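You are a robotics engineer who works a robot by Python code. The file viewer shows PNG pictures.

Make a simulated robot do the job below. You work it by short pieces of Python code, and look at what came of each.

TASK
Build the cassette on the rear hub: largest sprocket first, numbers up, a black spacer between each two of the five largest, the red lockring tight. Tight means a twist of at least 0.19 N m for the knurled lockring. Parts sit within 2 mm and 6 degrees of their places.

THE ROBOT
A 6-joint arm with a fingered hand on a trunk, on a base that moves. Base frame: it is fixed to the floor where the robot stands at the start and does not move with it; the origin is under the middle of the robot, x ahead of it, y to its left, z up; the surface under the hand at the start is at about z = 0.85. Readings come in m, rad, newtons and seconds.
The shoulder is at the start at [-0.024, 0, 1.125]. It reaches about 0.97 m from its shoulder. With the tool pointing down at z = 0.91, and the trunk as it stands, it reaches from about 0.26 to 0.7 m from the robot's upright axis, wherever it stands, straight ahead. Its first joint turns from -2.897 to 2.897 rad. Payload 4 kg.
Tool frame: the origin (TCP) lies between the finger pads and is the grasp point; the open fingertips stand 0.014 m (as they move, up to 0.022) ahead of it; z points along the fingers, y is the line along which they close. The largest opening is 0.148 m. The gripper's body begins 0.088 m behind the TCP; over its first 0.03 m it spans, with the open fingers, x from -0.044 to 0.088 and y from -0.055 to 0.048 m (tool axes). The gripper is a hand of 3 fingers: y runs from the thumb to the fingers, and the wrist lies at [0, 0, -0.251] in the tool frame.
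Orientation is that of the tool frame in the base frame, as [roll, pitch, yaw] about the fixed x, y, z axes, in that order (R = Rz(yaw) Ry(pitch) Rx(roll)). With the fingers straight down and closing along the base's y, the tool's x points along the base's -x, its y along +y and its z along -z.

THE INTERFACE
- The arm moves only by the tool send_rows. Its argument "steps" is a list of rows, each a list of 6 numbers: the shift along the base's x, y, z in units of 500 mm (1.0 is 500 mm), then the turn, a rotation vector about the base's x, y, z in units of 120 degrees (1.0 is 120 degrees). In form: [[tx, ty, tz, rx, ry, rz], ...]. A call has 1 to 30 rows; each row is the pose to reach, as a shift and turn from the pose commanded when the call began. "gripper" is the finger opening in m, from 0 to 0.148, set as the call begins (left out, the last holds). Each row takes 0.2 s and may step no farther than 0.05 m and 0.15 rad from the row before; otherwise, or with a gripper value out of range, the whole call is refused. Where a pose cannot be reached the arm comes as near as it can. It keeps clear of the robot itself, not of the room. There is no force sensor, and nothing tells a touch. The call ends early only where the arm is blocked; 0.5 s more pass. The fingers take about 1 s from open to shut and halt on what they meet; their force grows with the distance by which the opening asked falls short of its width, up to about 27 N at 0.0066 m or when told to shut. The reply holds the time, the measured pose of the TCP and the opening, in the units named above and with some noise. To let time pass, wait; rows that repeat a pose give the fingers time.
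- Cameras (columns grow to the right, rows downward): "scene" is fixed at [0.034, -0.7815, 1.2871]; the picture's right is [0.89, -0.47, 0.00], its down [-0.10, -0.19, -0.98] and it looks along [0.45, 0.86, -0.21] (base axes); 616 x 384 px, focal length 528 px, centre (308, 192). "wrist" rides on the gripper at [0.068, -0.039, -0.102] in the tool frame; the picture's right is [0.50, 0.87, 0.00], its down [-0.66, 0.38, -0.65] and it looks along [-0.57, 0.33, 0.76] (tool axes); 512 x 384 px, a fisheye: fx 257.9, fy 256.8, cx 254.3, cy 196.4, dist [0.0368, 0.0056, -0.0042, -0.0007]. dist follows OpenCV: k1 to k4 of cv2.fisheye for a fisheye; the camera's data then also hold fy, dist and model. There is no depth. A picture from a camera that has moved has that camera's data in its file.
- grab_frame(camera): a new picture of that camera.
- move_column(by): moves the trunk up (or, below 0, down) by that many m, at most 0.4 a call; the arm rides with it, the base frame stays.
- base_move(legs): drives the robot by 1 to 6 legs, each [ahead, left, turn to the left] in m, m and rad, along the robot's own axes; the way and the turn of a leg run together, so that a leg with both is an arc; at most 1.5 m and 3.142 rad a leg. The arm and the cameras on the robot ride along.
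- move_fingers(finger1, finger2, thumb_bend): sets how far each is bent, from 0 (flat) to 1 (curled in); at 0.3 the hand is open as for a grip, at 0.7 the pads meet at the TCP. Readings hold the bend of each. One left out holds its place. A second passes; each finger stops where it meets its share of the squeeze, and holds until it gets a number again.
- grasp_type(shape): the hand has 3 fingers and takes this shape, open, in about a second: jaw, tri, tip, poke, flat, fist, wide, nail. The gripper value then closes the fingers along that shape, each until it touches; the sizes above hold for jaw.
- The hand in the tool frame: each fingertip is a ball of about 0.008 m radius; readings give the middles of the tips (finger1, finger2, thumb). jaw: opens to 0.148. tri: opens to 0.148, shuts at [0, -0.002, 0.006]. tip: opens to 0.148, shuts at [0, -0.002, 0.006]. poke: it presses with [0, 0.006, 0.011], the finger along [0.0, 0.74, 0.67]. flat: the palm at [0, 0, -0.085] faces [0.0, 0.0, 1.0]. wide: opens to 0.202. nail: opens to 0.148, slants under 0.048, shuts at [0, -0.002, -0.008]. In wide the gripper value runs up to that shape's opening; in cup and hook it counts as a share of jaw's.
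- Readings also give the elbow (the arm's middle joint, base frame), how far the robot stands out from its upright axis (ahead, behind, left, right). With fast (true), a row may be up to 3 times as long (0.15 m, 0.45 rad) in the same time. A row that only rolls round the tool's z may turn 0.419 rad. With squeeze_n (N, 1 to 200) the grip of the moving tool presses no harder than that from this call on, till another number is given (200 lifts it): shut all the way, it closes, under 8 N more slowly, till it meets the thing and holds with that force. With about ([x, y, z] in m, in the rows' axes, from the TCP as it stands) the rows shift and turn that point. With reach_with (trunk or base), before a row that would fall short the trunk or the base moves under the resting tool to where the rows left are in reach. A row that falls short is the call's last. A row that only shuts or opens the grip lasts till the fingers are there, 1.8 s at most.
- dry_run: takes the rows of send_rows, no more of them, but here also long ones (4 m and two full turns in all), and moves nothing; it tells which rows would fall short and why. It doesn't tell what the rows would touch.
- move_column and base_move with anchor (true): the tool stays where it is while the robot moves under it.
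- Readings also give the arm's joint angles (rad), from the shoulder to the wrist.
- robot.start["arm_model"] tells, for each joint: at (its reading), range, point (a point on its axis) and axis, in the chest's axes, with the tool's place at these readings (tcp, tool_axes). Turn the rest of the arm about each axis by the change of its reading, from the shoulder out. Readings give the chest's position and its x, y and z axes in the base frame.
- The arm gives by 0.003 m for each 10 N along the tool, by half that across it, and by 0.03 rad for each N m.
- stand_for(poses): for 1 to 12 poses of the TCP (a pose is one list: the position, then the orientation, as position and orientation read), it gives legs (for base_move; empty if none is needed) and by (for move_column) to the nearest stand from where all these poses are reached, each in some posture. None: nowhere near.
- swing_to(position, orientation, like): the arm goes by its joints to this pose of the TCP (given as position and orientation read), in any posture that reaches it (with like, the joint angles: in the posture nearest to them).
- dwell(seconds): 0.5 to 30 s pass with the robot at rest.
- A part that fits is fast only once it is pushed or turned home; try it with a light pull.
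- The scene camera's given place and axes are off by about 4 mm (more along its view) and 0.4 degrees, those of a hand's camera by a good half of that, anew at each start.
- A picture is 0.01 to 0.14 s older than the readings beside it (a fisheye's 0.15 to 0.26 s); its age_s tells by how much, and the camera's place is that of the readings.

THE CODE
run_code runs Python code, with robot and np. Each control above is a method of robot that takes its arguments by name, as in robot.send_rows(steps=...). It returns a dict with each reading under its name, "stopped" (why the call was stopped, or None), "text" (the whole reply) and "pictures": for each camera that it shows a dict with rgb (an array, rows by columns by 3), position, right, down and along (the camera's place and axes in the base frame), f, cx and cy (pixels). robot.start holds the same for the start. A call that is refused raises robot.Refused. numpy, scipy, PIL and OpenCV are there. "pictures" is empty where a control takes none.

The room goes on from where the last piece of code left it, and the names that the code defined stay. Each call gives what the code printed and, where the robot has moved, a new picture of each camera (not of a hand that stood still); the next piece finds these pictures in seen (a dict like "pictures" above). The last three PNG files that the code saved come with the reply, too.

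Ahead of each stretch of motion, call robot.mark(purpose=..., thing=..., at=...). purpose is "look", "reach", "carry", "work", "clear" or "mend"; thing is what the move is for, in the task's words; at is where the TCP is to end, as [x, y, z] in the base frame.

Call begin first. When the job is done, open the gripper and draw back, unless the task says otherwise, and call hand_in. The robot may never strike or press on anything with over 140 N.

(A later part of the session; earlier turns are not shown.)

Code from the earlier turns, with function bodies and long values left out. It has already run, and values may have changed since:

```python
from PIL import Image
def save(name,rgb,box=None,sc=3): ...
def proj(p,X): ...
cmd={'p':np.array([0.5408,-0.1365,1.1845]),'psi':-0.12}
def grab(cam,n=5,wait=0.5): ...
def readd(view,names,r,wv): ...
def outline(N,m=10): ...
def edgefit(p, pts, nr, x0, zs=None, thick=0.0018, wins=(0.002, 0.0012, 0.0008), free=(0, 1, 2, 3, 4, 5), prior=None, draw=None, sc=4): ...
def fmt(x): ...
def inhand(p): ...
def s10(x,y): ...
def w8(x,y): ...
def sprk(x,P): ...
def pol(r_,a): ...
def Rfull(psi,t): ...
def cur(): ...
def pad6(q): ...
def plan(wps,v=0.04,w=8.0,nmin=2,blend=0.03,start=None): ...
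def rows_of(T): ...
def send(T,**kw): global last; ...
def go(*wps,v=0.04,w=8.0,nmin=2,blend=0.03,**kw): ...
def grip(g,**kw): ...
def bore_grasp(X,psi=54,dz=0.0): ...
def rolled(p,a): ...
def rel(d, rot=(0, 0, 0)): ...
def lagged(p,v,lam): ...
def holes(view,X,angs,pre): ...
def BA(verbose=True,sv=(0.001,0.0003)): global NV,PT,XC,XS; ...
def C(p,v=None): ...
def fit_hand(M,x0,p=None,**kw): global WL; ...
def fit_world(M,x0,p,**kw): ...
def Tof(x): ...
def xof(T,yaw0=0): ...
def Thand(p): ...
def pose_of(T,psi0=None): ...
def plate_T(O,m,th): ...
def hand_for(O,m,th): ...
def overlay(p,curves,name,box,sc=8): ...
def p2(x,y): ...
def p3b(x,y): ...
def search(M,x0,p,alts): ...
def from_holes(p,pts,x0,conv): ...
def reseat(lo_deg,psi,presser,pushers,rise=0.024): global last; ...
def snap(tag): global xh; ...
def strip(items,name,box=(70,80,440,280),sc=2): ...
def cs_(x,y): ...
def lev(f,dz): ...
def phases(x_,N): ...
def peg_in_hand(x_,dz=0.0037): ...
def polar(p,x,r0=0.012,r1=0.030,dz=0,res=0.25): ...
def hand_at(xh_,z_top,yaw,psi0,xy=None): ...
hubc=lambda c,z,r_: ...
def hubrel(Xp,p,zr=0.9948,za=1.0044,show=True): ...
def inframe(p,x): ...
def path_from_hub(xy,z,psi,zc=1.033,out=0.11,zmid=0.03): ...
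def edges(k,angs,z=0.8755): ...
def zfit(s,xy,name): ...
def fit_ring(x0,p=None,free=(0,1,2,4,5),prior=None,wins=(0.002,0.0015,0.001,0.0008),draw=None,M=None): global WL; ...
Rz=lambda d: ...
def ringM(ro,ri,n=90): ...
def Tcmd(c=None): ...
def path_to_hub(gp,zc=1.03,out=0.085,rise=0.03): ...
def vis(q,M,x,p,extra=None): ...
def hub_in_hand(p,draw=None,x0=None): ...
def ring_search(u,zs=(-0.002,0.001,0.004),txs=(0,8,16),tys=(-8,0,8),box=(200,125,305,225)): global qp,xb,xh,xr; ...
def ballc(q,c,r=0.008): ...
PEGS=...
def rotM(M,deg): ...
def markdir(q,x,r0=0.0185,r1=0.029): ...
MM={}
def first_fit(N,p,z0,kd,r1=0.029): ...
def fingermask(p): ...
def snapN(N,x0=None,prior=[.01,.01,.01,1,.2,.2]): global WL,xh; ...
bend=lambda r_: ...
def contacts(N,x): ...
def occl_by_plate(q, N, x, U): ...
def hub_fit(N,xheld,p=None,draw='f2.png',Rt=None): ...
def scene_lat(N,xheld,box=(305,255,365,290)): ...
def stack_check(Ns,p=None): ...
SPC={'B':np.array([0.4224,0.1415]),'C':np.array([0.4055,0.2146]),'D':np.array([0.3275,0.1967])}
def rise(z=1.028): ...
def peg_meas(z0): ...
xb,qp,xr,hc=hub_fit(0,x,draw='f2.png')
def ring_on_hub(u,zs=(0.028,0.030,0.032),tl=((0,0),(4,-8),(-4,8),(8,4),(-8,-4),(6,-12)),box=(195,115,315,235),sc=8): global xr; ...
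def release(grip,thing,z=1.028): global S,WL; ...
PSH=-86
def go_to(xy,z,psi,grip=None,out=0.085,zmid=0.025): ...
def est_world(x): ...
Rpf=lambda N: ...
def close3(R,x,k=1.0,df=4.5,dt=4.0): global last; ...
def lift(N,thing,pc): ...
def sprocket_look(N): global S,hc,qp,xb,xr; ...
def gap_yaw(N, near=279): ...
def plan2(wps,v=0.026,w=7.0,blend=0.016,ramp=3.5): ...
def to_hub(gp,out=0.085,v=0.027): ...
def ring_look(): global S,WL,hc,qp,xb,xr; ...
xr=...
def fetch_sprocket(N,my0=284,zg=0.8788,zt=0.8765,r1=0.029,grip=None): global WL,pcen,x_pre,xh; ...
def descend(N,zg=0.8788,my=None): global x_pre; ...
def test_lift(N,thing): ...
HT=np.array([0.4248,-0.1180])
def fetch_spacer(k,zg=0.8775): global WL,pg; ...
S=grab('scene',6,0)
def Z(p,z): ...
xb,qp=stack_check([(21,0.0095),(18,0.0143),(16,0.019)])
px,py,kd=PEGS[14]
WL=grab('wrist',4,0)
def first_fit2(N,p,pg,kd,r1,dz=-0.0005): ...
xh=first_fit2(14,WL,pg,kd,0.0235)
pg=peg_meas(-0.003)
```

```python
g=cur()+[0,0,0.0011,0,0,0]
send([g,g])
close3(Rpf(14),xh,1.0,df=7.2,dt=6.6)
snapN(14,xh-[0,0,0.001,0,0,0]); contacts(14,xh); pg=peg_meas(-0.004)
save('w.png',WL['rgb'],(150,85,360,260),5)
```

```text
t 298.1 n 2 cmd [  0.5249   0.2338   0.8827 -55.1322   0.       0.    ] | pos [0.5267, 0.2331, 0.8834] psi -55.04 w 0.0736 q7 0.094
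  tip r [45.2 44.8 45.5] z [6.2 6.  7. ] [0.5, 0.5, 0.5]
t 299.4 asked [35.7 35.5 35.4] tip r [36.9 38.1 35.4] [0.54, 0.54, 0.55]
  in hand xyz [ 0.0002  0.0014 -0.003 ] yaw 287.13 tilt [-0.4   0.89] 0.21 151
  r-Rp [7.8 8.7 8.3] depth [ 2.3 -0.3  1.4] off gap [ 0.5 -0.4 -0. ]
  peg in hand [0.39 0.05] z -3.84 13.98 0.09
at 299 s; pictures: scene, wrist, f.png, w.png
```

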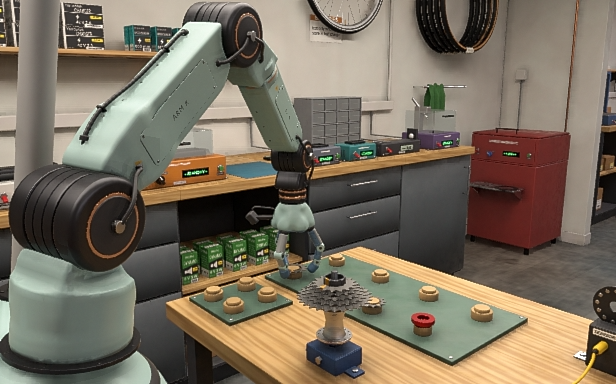

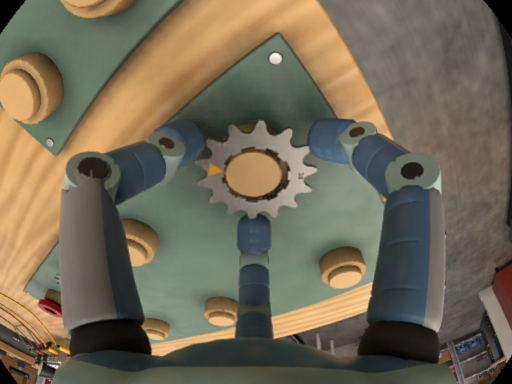

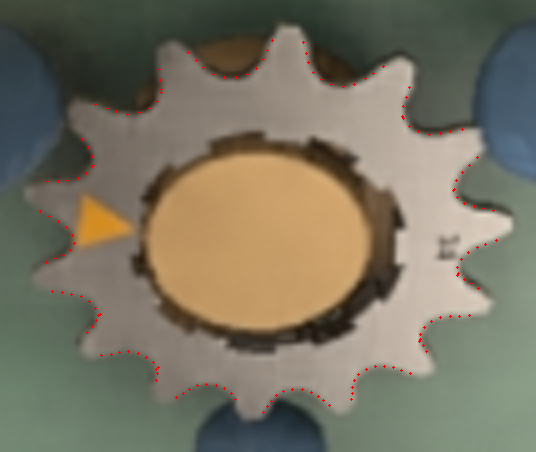

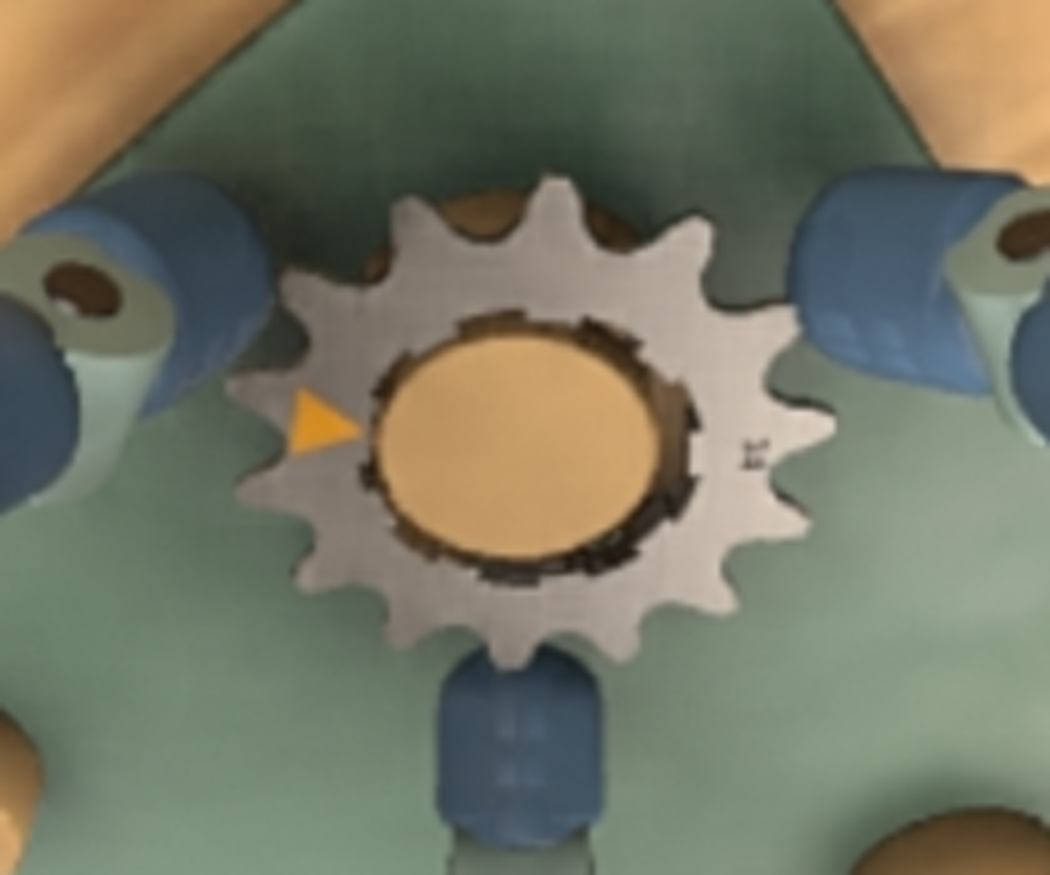

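```python
g=rel([0.0001,-0.0009,0]); robot.mark(purpose='carry',thing='14T sprocket',at=[float(HT[0]),float(HT[1]),1.0])
send([g]+[g+[0,0,z,0,0,0] for z in (0.001,0.0025,0.0045,0.007,0.008,0.008,0.008)])
snapN(14); contacts(14,xh)
save('w.png',WL['rgb'],(150,85,360,260),5)
```

```text
t 301.1 n 8 cmd [  0.5242   0.2332   0.8907 -55.1322   0.       0.    ] | pos [0.5245, 0.2331, 0.8902] psi -55.04 w 0.0478 q7 0.094
  tip r [37.6 38.1 35.2] z [5.6 5.2 5.8] [0.54, 0.54, 0.55]
  in hand xyz [-0.      0.002  -0.0033] yaw 288.13 tilt [-1.29  0.49] 0.21 136
  r-Rp [8.2 8.7 8.6] depth [ 0.4 -0.6  1.5] off gap [ 0.38 -0.39 -0.05]
at 301 s; pictures: scene, wrist, f.png, w.png
```

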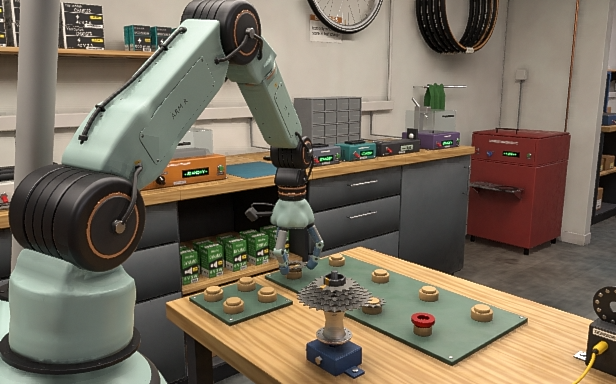

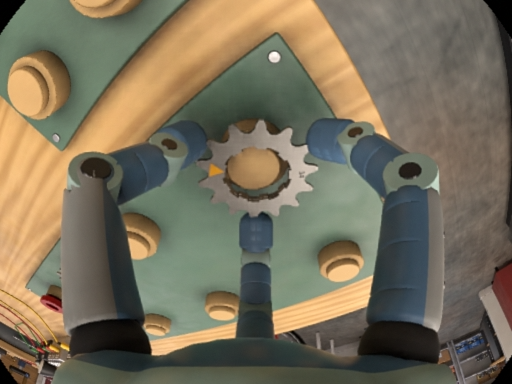

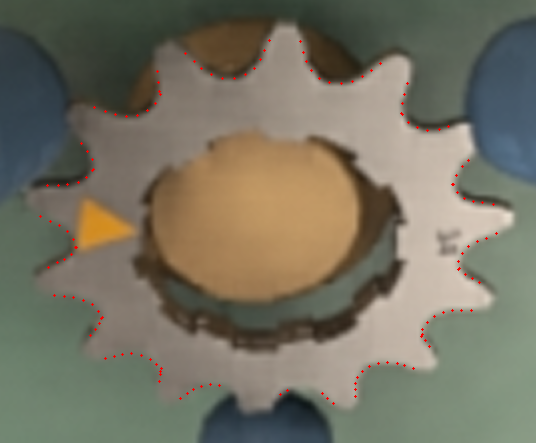

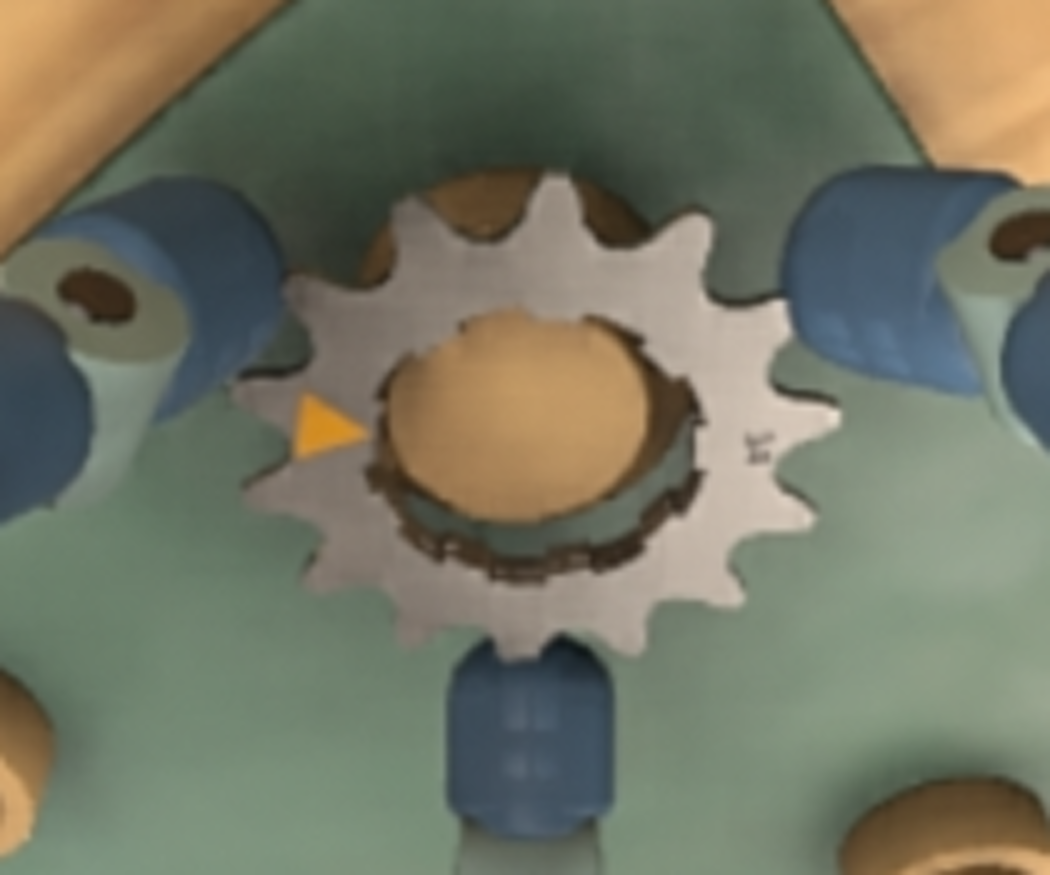

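```python
x1=xh.copy()
gp=hand_at(xh+[0,0,0,0,np.radians(0.2),np.radians(-0.45)],0.9935+0.0048+0.0032,192.5,PSH,HT); print(gp)
robot.mark(purpose='carry',thing='14T sprocket',at=[float(v) for v in gp[:3]])
to_hub(gp,out=0.10,v=0.025)
def sprocket_look2(N,xk):
    global xb,qp,xr,hc,S,WL,xh
    WL=grab('wrist',4,0); q=inhand(WL)
    xf,e,n=edgefit(q,*vis(q,MM[N],xk,WL),xk,wins=(0.002,0.0012,0.0008),prior=[.01,.01,.01,1,.2,.2]); print('  free',fmt(xf),round(e,2),n)
    xh,e,n=edgefit(q,*vis(q,MM[N],xk,WL),xk,wins=(0.001,0.0008,0.0006),prior=[.002,.002,.0002,1,.005,.005],draw='f.png',sc=7); print('  held',fmt(xh),round(e,2),n)
    xb,qp,xr,hc=hub_fit(N,xh,draw=None); S=scene_lat(N,xh)
    u=proj(q,xh[None,:3])[0].astype(int); save('w.png',WL['rgb'],(u[0]-60,u[1]-50,u[0]+60,u[1]+50),9)
sprocket_look2(14,x1)
```

```text
[  0.42279424  -0.11781461   1.00475744 -95.62840035  -0.14783838
  -1.07651332]
[[  0.5242   0.2332   0.8934 -55.1322]
 [  0.5242   0.2332   0.9017 -55.1322]
 [  0.5236   0.2311   0.915  -55.4075]
 [  0.5194   0.2165   0.926  -57.3435]
 [  0.5131   0.1947   0.9355 -60.242 ]
 [  0.4362  -0.0715   1.03   -92.4232]
 [  0.4293  -0.0952   1.03   -94.062 ]
 [  0.4241  -0.1133   1.0277 -95.3125]
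 [  0.4228  -0.1178   1.0157 -95.6284]
 [  0.4228  -0.1178   1.0075 -95.6284]
 [  0.4228  -0.1178   1.0048 -95.6284]]
t 306.0 n 24 cmd [  0.4228  -0.1178   1.0048 -95.6284  -0.1478  -1.0765] | pos [0.4221, -0.1167, 1.0046] psi -95.55 w 0.0478 q7 -0.012
  tip r [37.6 38.1 35.2] z [5.6 5.2 5.8] [0.54, 0.54, 0.55]
  free xyz [-0.0003  0.0018 -0.0029] yaw 288.36 tilt [-1.66  0.63] 0.25 139
  held xyz [-0.0001  0.0019 -0.0032] yaw 288.35 tilt [-1.36  0.55] 0.22 138
  28T xyz [-0.0002  0.0028 -0.0396] yaw -70.41 tilt [-1.36  0.8 ] 0.26 150 | dz vs cmd 1.35 dxy [-0.96  0.09]
  rim [-0.67 -0.08] 0.1 axle [-0.58 -0.07] 4.59 0.09
  part-hub [ 0.21 -1.69] top over rim 6.79 tilt [ 0.   -0.25] key off 0.35
at 306 s; pictures: scene, wrist, f.png, s.png, w.png
```

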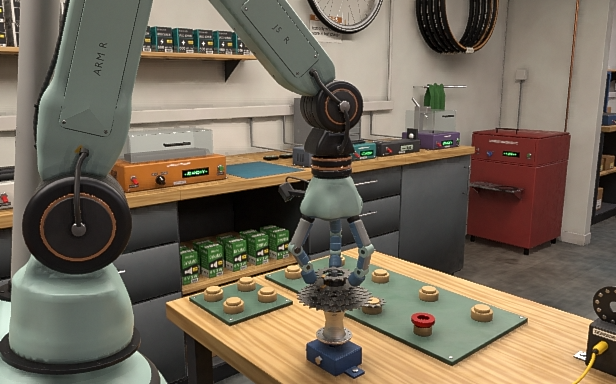

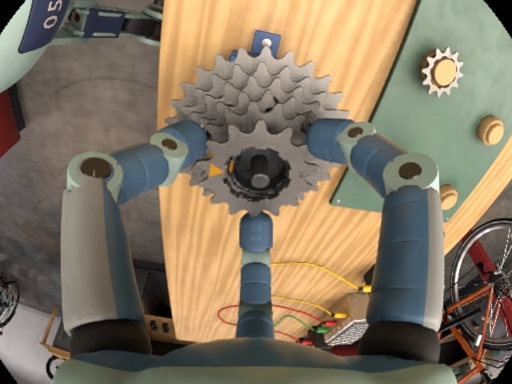

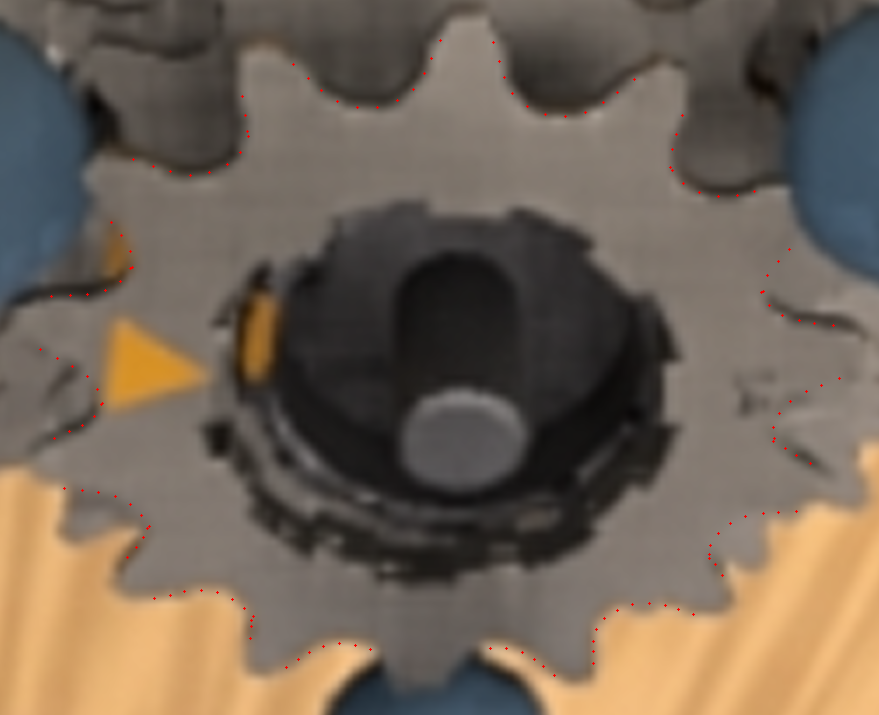

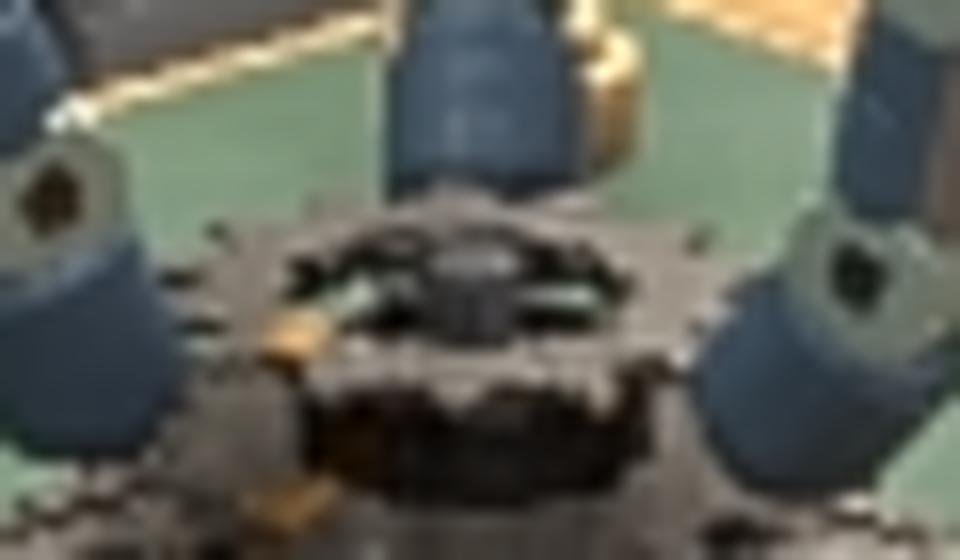

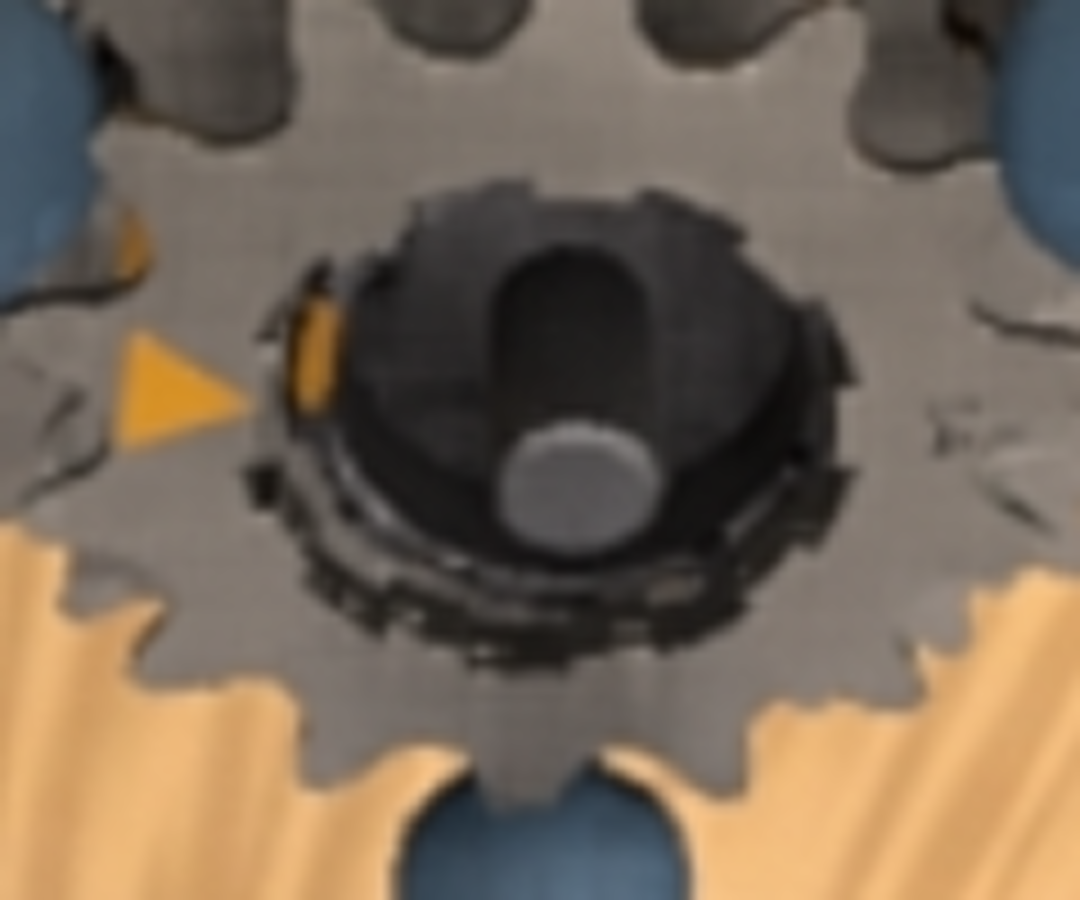

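```python
g=rel([-0.0003,0.0012,0],(0,0,-0.5))
send([g,g,g])
sprocket_look2(14,xh)
```

```text
t 307.0 n 3 cmd [  0.424   -0.1176   1.0048 -96.1284  -0.1478  -1.0765] | pos [0.4248, -0.1192, 1.0042] psi -96.12 w 0.0478 q7 -0.002
  tip r [37.6 38.1 35.2] z [5.6 5.2 5.8] [0.54, 0.54, 0.55]
  free xyz [-0.0004  0.0018 -0.0027] yaw 288.37 tilt [-1.88  0.69] 0.27 139
  held xyz [-0.0002  0.0019 -0.003 ] yaw 288.39 tilt [-1.6  0.6] 0.24 139
  28T xyz [ 0.0004  0.0015 -0.0397] yaw -69.90 tilt [-1.36  0.57] 0.24 144 | dz vs cmd 1.21 dxy [-0.64 -0.09]
  rim [-0.66 -0.24] 0.11 axle [-0.34 -0.16] 4.61 0.07
  part-hub [-0.5  -0.26] top over rim 7.11 tilt [-0.24  0.03] key off -0.11
at 307 s; pictures: scene, wrist, f.png, s.png, w.png
```

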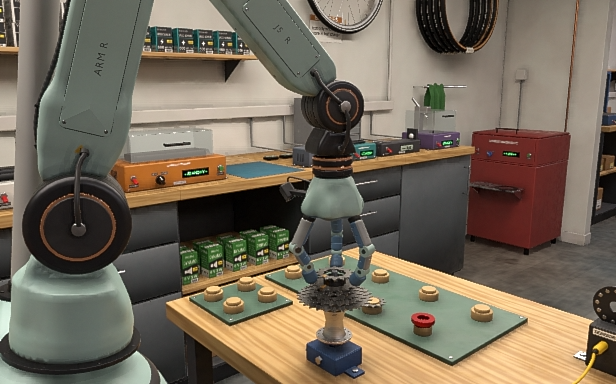

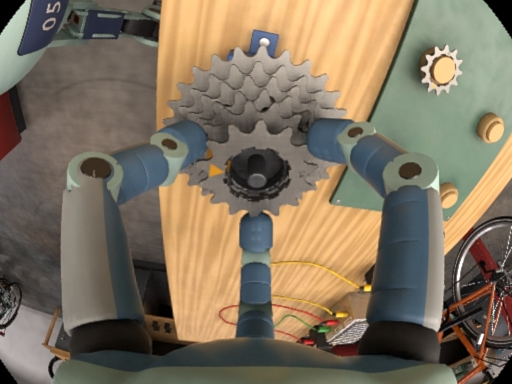

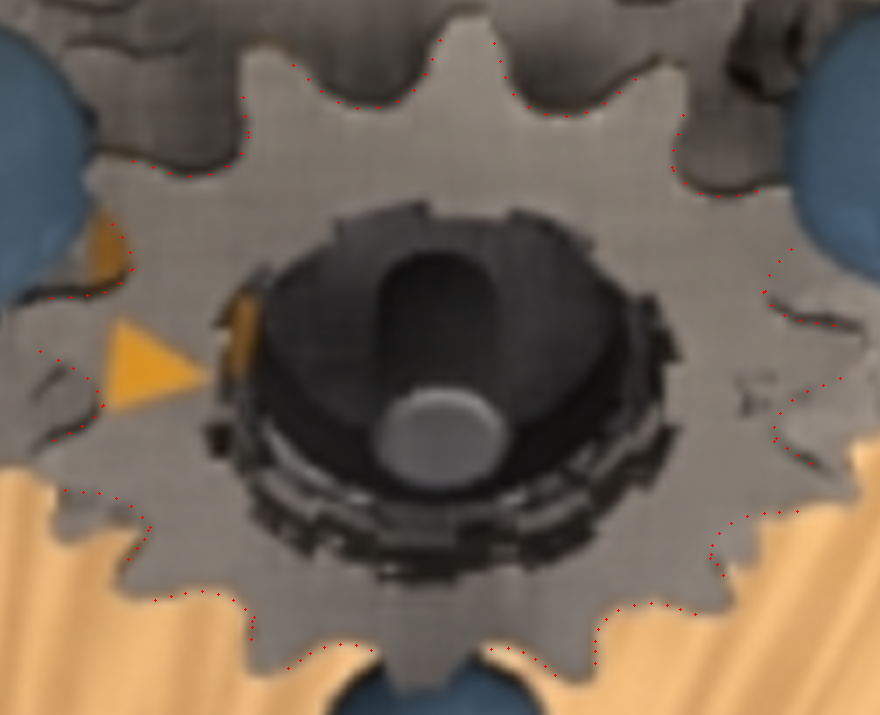

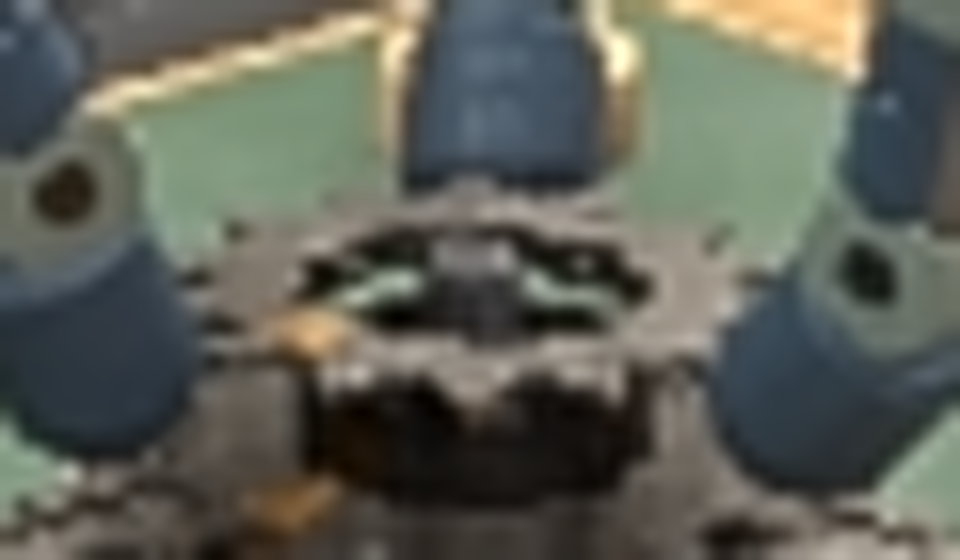

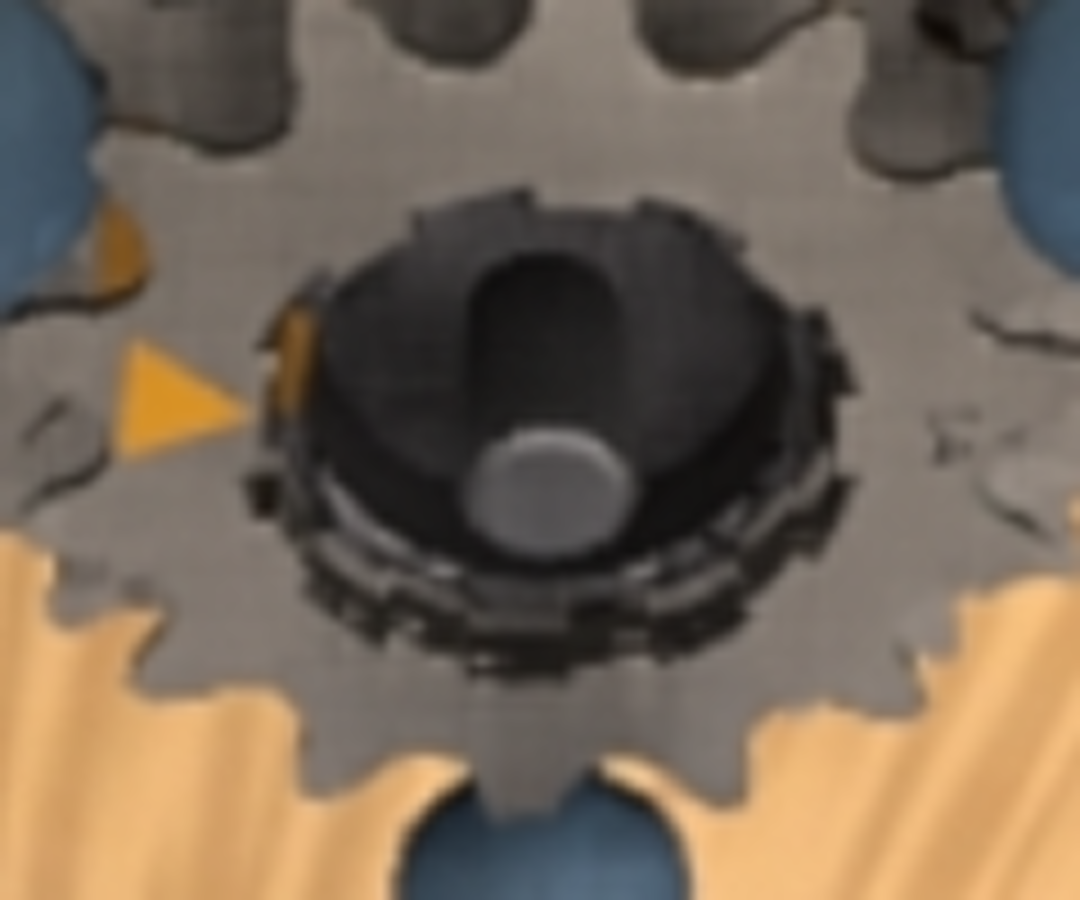

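```python
g=cur()
send([g+[0,0,-z,0,0,0] for z in (0.0008,0.0016,0.0023,0.003,0.0037,0.0044,0.005,0.005,0.005)])
sprocket_look2(14,xh)
```

```text
t 308.9 n 9 cmd [  0.424   -0.1176   0.9998 -96.1284  -0.1478  -1.0765] | pos [0.425, -0.1189, 1.0009] psi -96.12 w 0.047 q7 -0.002
  tip r [37.6 38.1 35.2] z [5.6 5.2 5.8] [0.54, 0.54, 0.55]
  free xyz [-0.0002  0.0016 -0.0019] yaw 288.44 tilt [-5.19  0.17] 0.26 132
  held xyz [-0.0001  0.0017 -0.002 ] yaw 288.47 tilt [-4.97  0.21] 0.25 133
  28T xyz [-0.0004  0.0007 -0.0349] yaw -69.42 tilt [-1.32  0.5 ] 0.33 165 | dz vs cmd 1.07 dxy [-1.43 -0.93]
  rim [-0.2  -0.25] 0.1 axle [-0.01 -0.27] 4.55 0.05
  part-hub [0.09 0.45] top over rim 3.25 tilt [-3.65 -0.29] key off -0.53
at 309 s; pictures: scene, wrist, f.png, s.png, w.png
```

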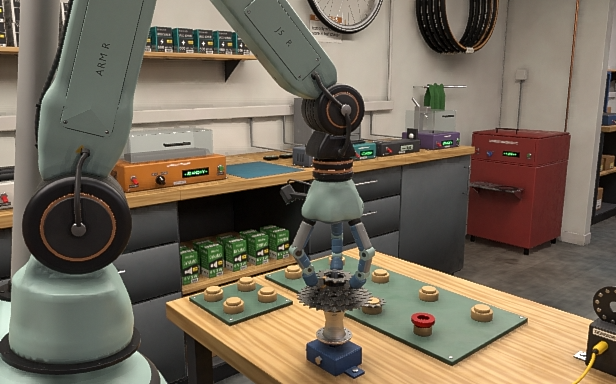

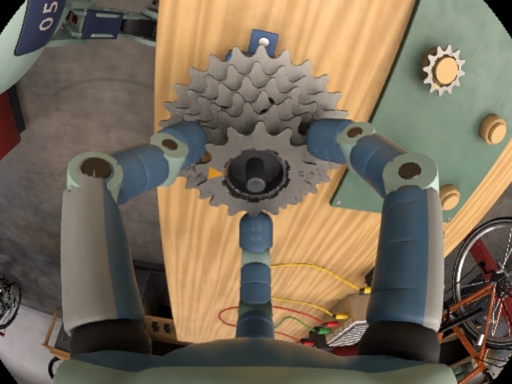

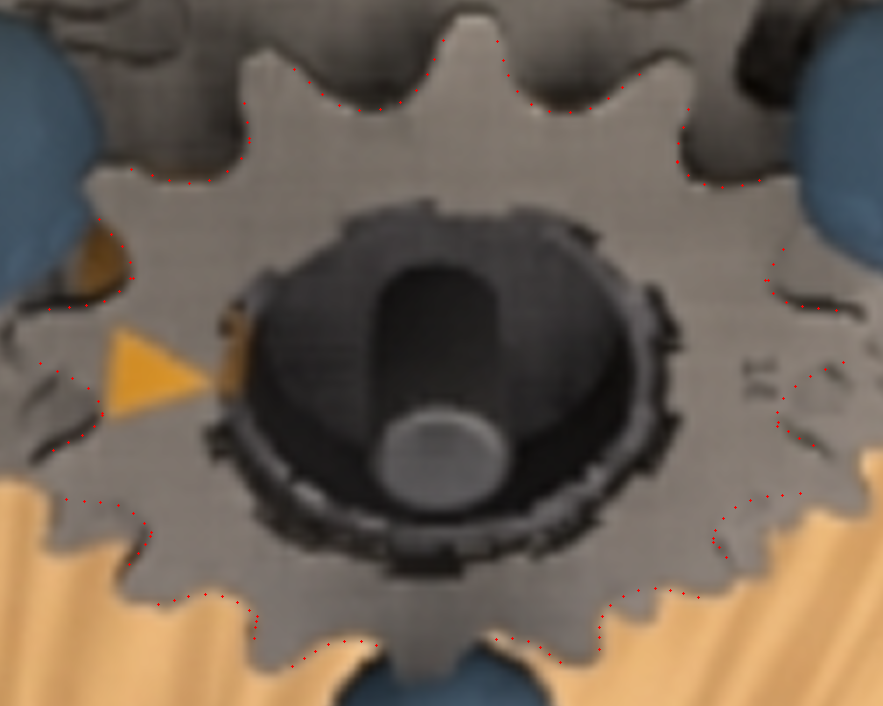

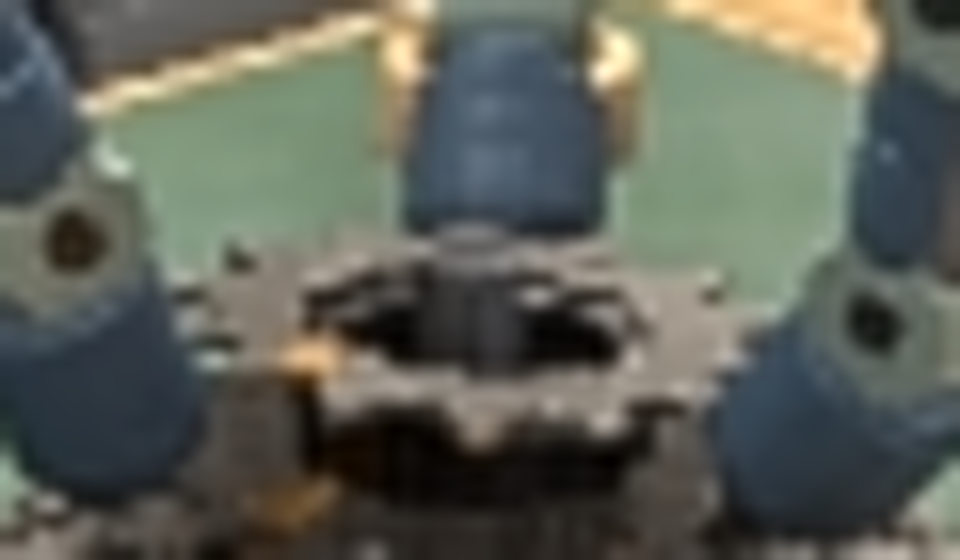

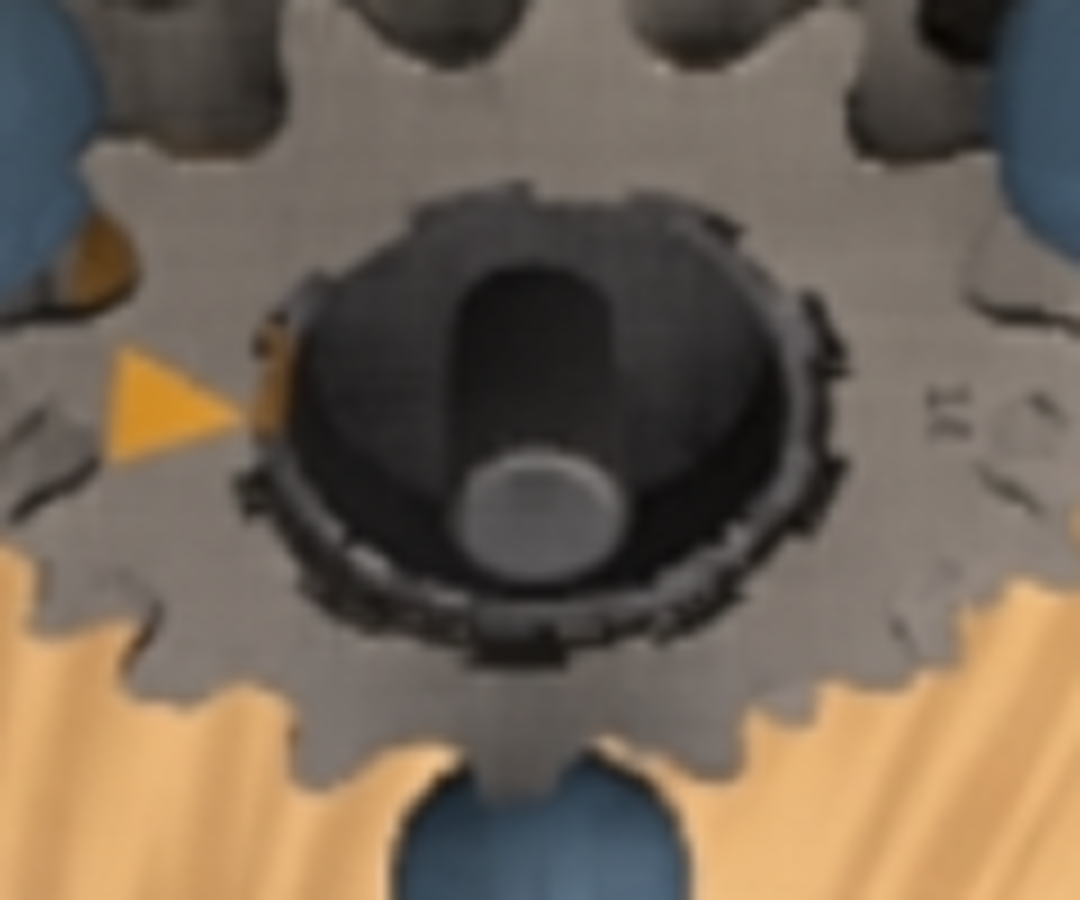

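```python
g=rel([-0.0002,-0.0006,0])
send([g,g,g+[0,0,-0.0005,0,0,0],g+[0,0,-0.001,0,0,0],g+[0,0,-0.001,0,0,0],g+[0,0,-0.001,0,0,0]])
sprocket_look2(14,xh)
```

```text
t 310.2 n 6 cmd [  0.4234  -0.1174   0.9988 -96.1284  -0.1478  -1.0765] | pos [0.4243, -0.1174, 1.0001] psi -96.12 w 0.0471 q7 -0.002
  tip r [37.6 38.1 35.2] z [5.6 5.2 5.8] [0.54, 0.54, 0.55]
  free xyz [-0.0002  0.0019 -0.0017] yaw 288.43 tilt [-5.13  0.45] 0.24 131
  held xyz [-0.0001  0.0019 -0.0019] yaw 288.40 tilt [-5.01  0.33] 0.24 131
  28T xyz [-0.0001  0.0013 -0.0346] yaw -69.57 tilt [-1.24  0.71] 0.3 168 | dz vs cmd 0.28 dxy [-1.39 -0.98]
  rim [-0.46 -0.27] 0.09 axle [-0.36 -0.18] 4.63 0.07
  part-hub [0.08 0.19] top over rim 3.12 tilt [-3.77 -0.38] key off -0.46
at 310 s; pictures: scene, wrist, f.png, s.png, w.png
```

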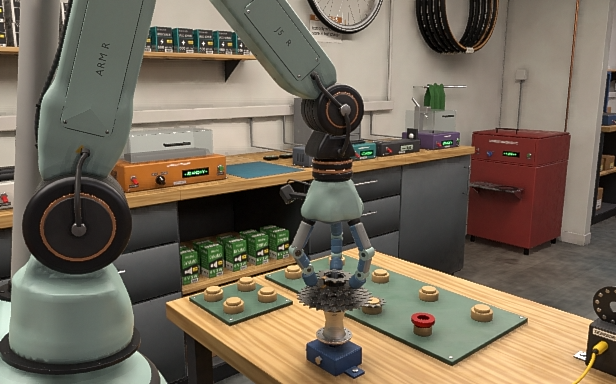

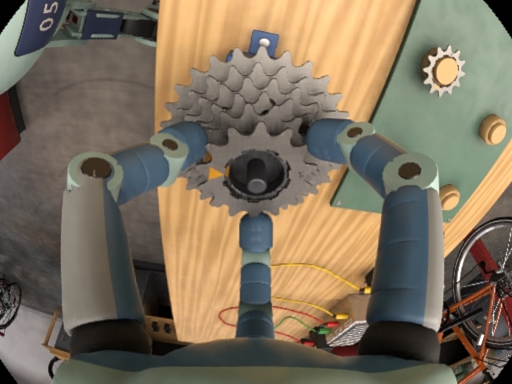

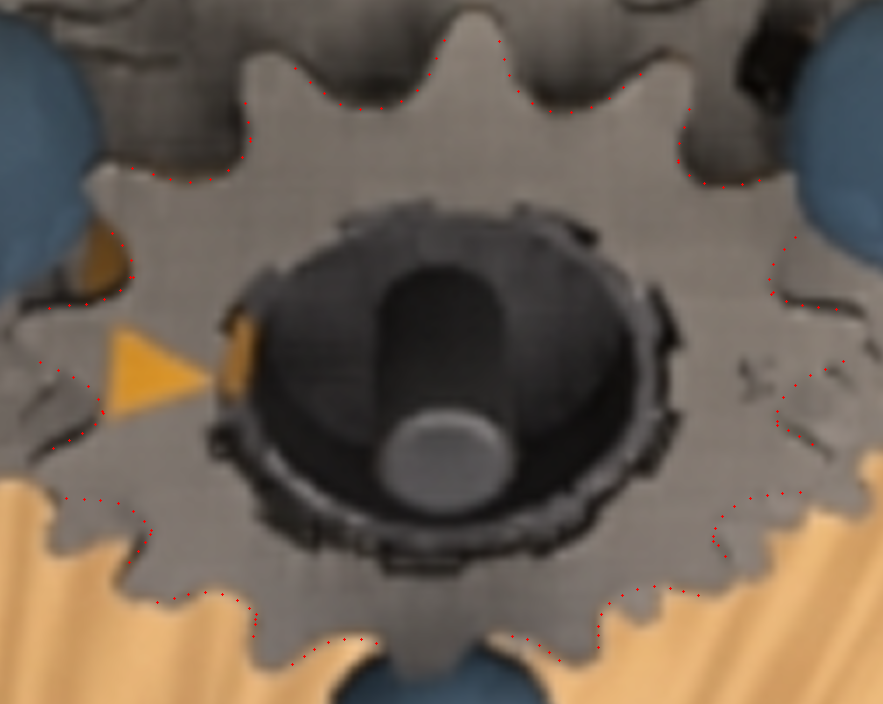

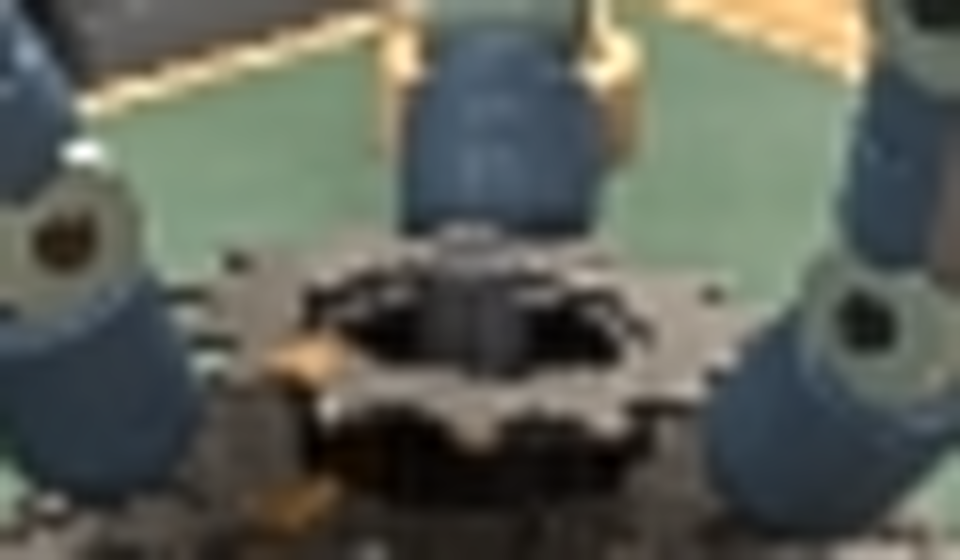

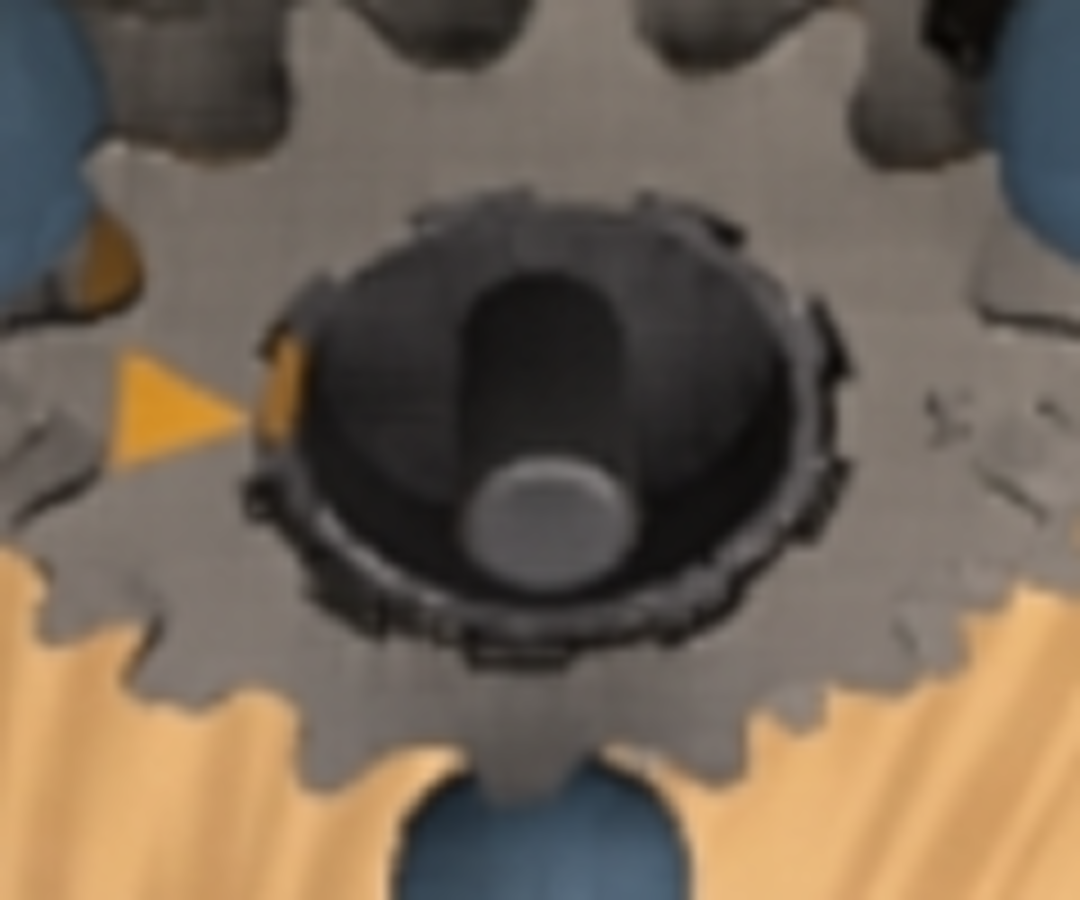

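```python
g=rel([0,-0.0002-0.00045,0.0006+0.0006],(2.5,0,0)); c=cur()
send([(c+g)/2,g,g]+[g+[0,0,-z,0,0,0] for z in (0.0005,0.001,0.0015,0.0015,0.0015)])
sprocket_look2(14,xh)
```

```text
t 311.9 n 8 cmd [  0.4228  -0.1173   0.9985 -96.1277  -0.4147  -3.5622] | pos [0.4227, -0.1188, 0.9989] psi -96.12 w 0.0489 q7 -0.003
  tip r [37.6 38.1 35.9] z [5.6 5.2 6.5] [0.54, 0.54, 0.55]
  free xyz [-0.0022  0.0008  0.0002] yaw 288.13 tilt [-0.37  0.38] 0.3 134
  held xyz [-0.0023  0.0006  0.0012] yaw 288.52 tilt [-1.98  0.17] 0.29 122
  28T xyz [-0.0004  0.0006 -0.0347] yaw -69.72 tilt [-3.92  0.46] 0.29 153 | dz vs cmd 0.03 dxy [-1.67 -0.82]
  rim [-0.25 -0.15] 0.11 axle [-0.07 -0.04] 4.6 0.08
  part-hub [-2.04 -2.38] top over rim 6.17 tilt [ 1.94 -0.28] key off -0.17
at 312 s; pictures: scene, wrist, f.png, s.png, w.png
```

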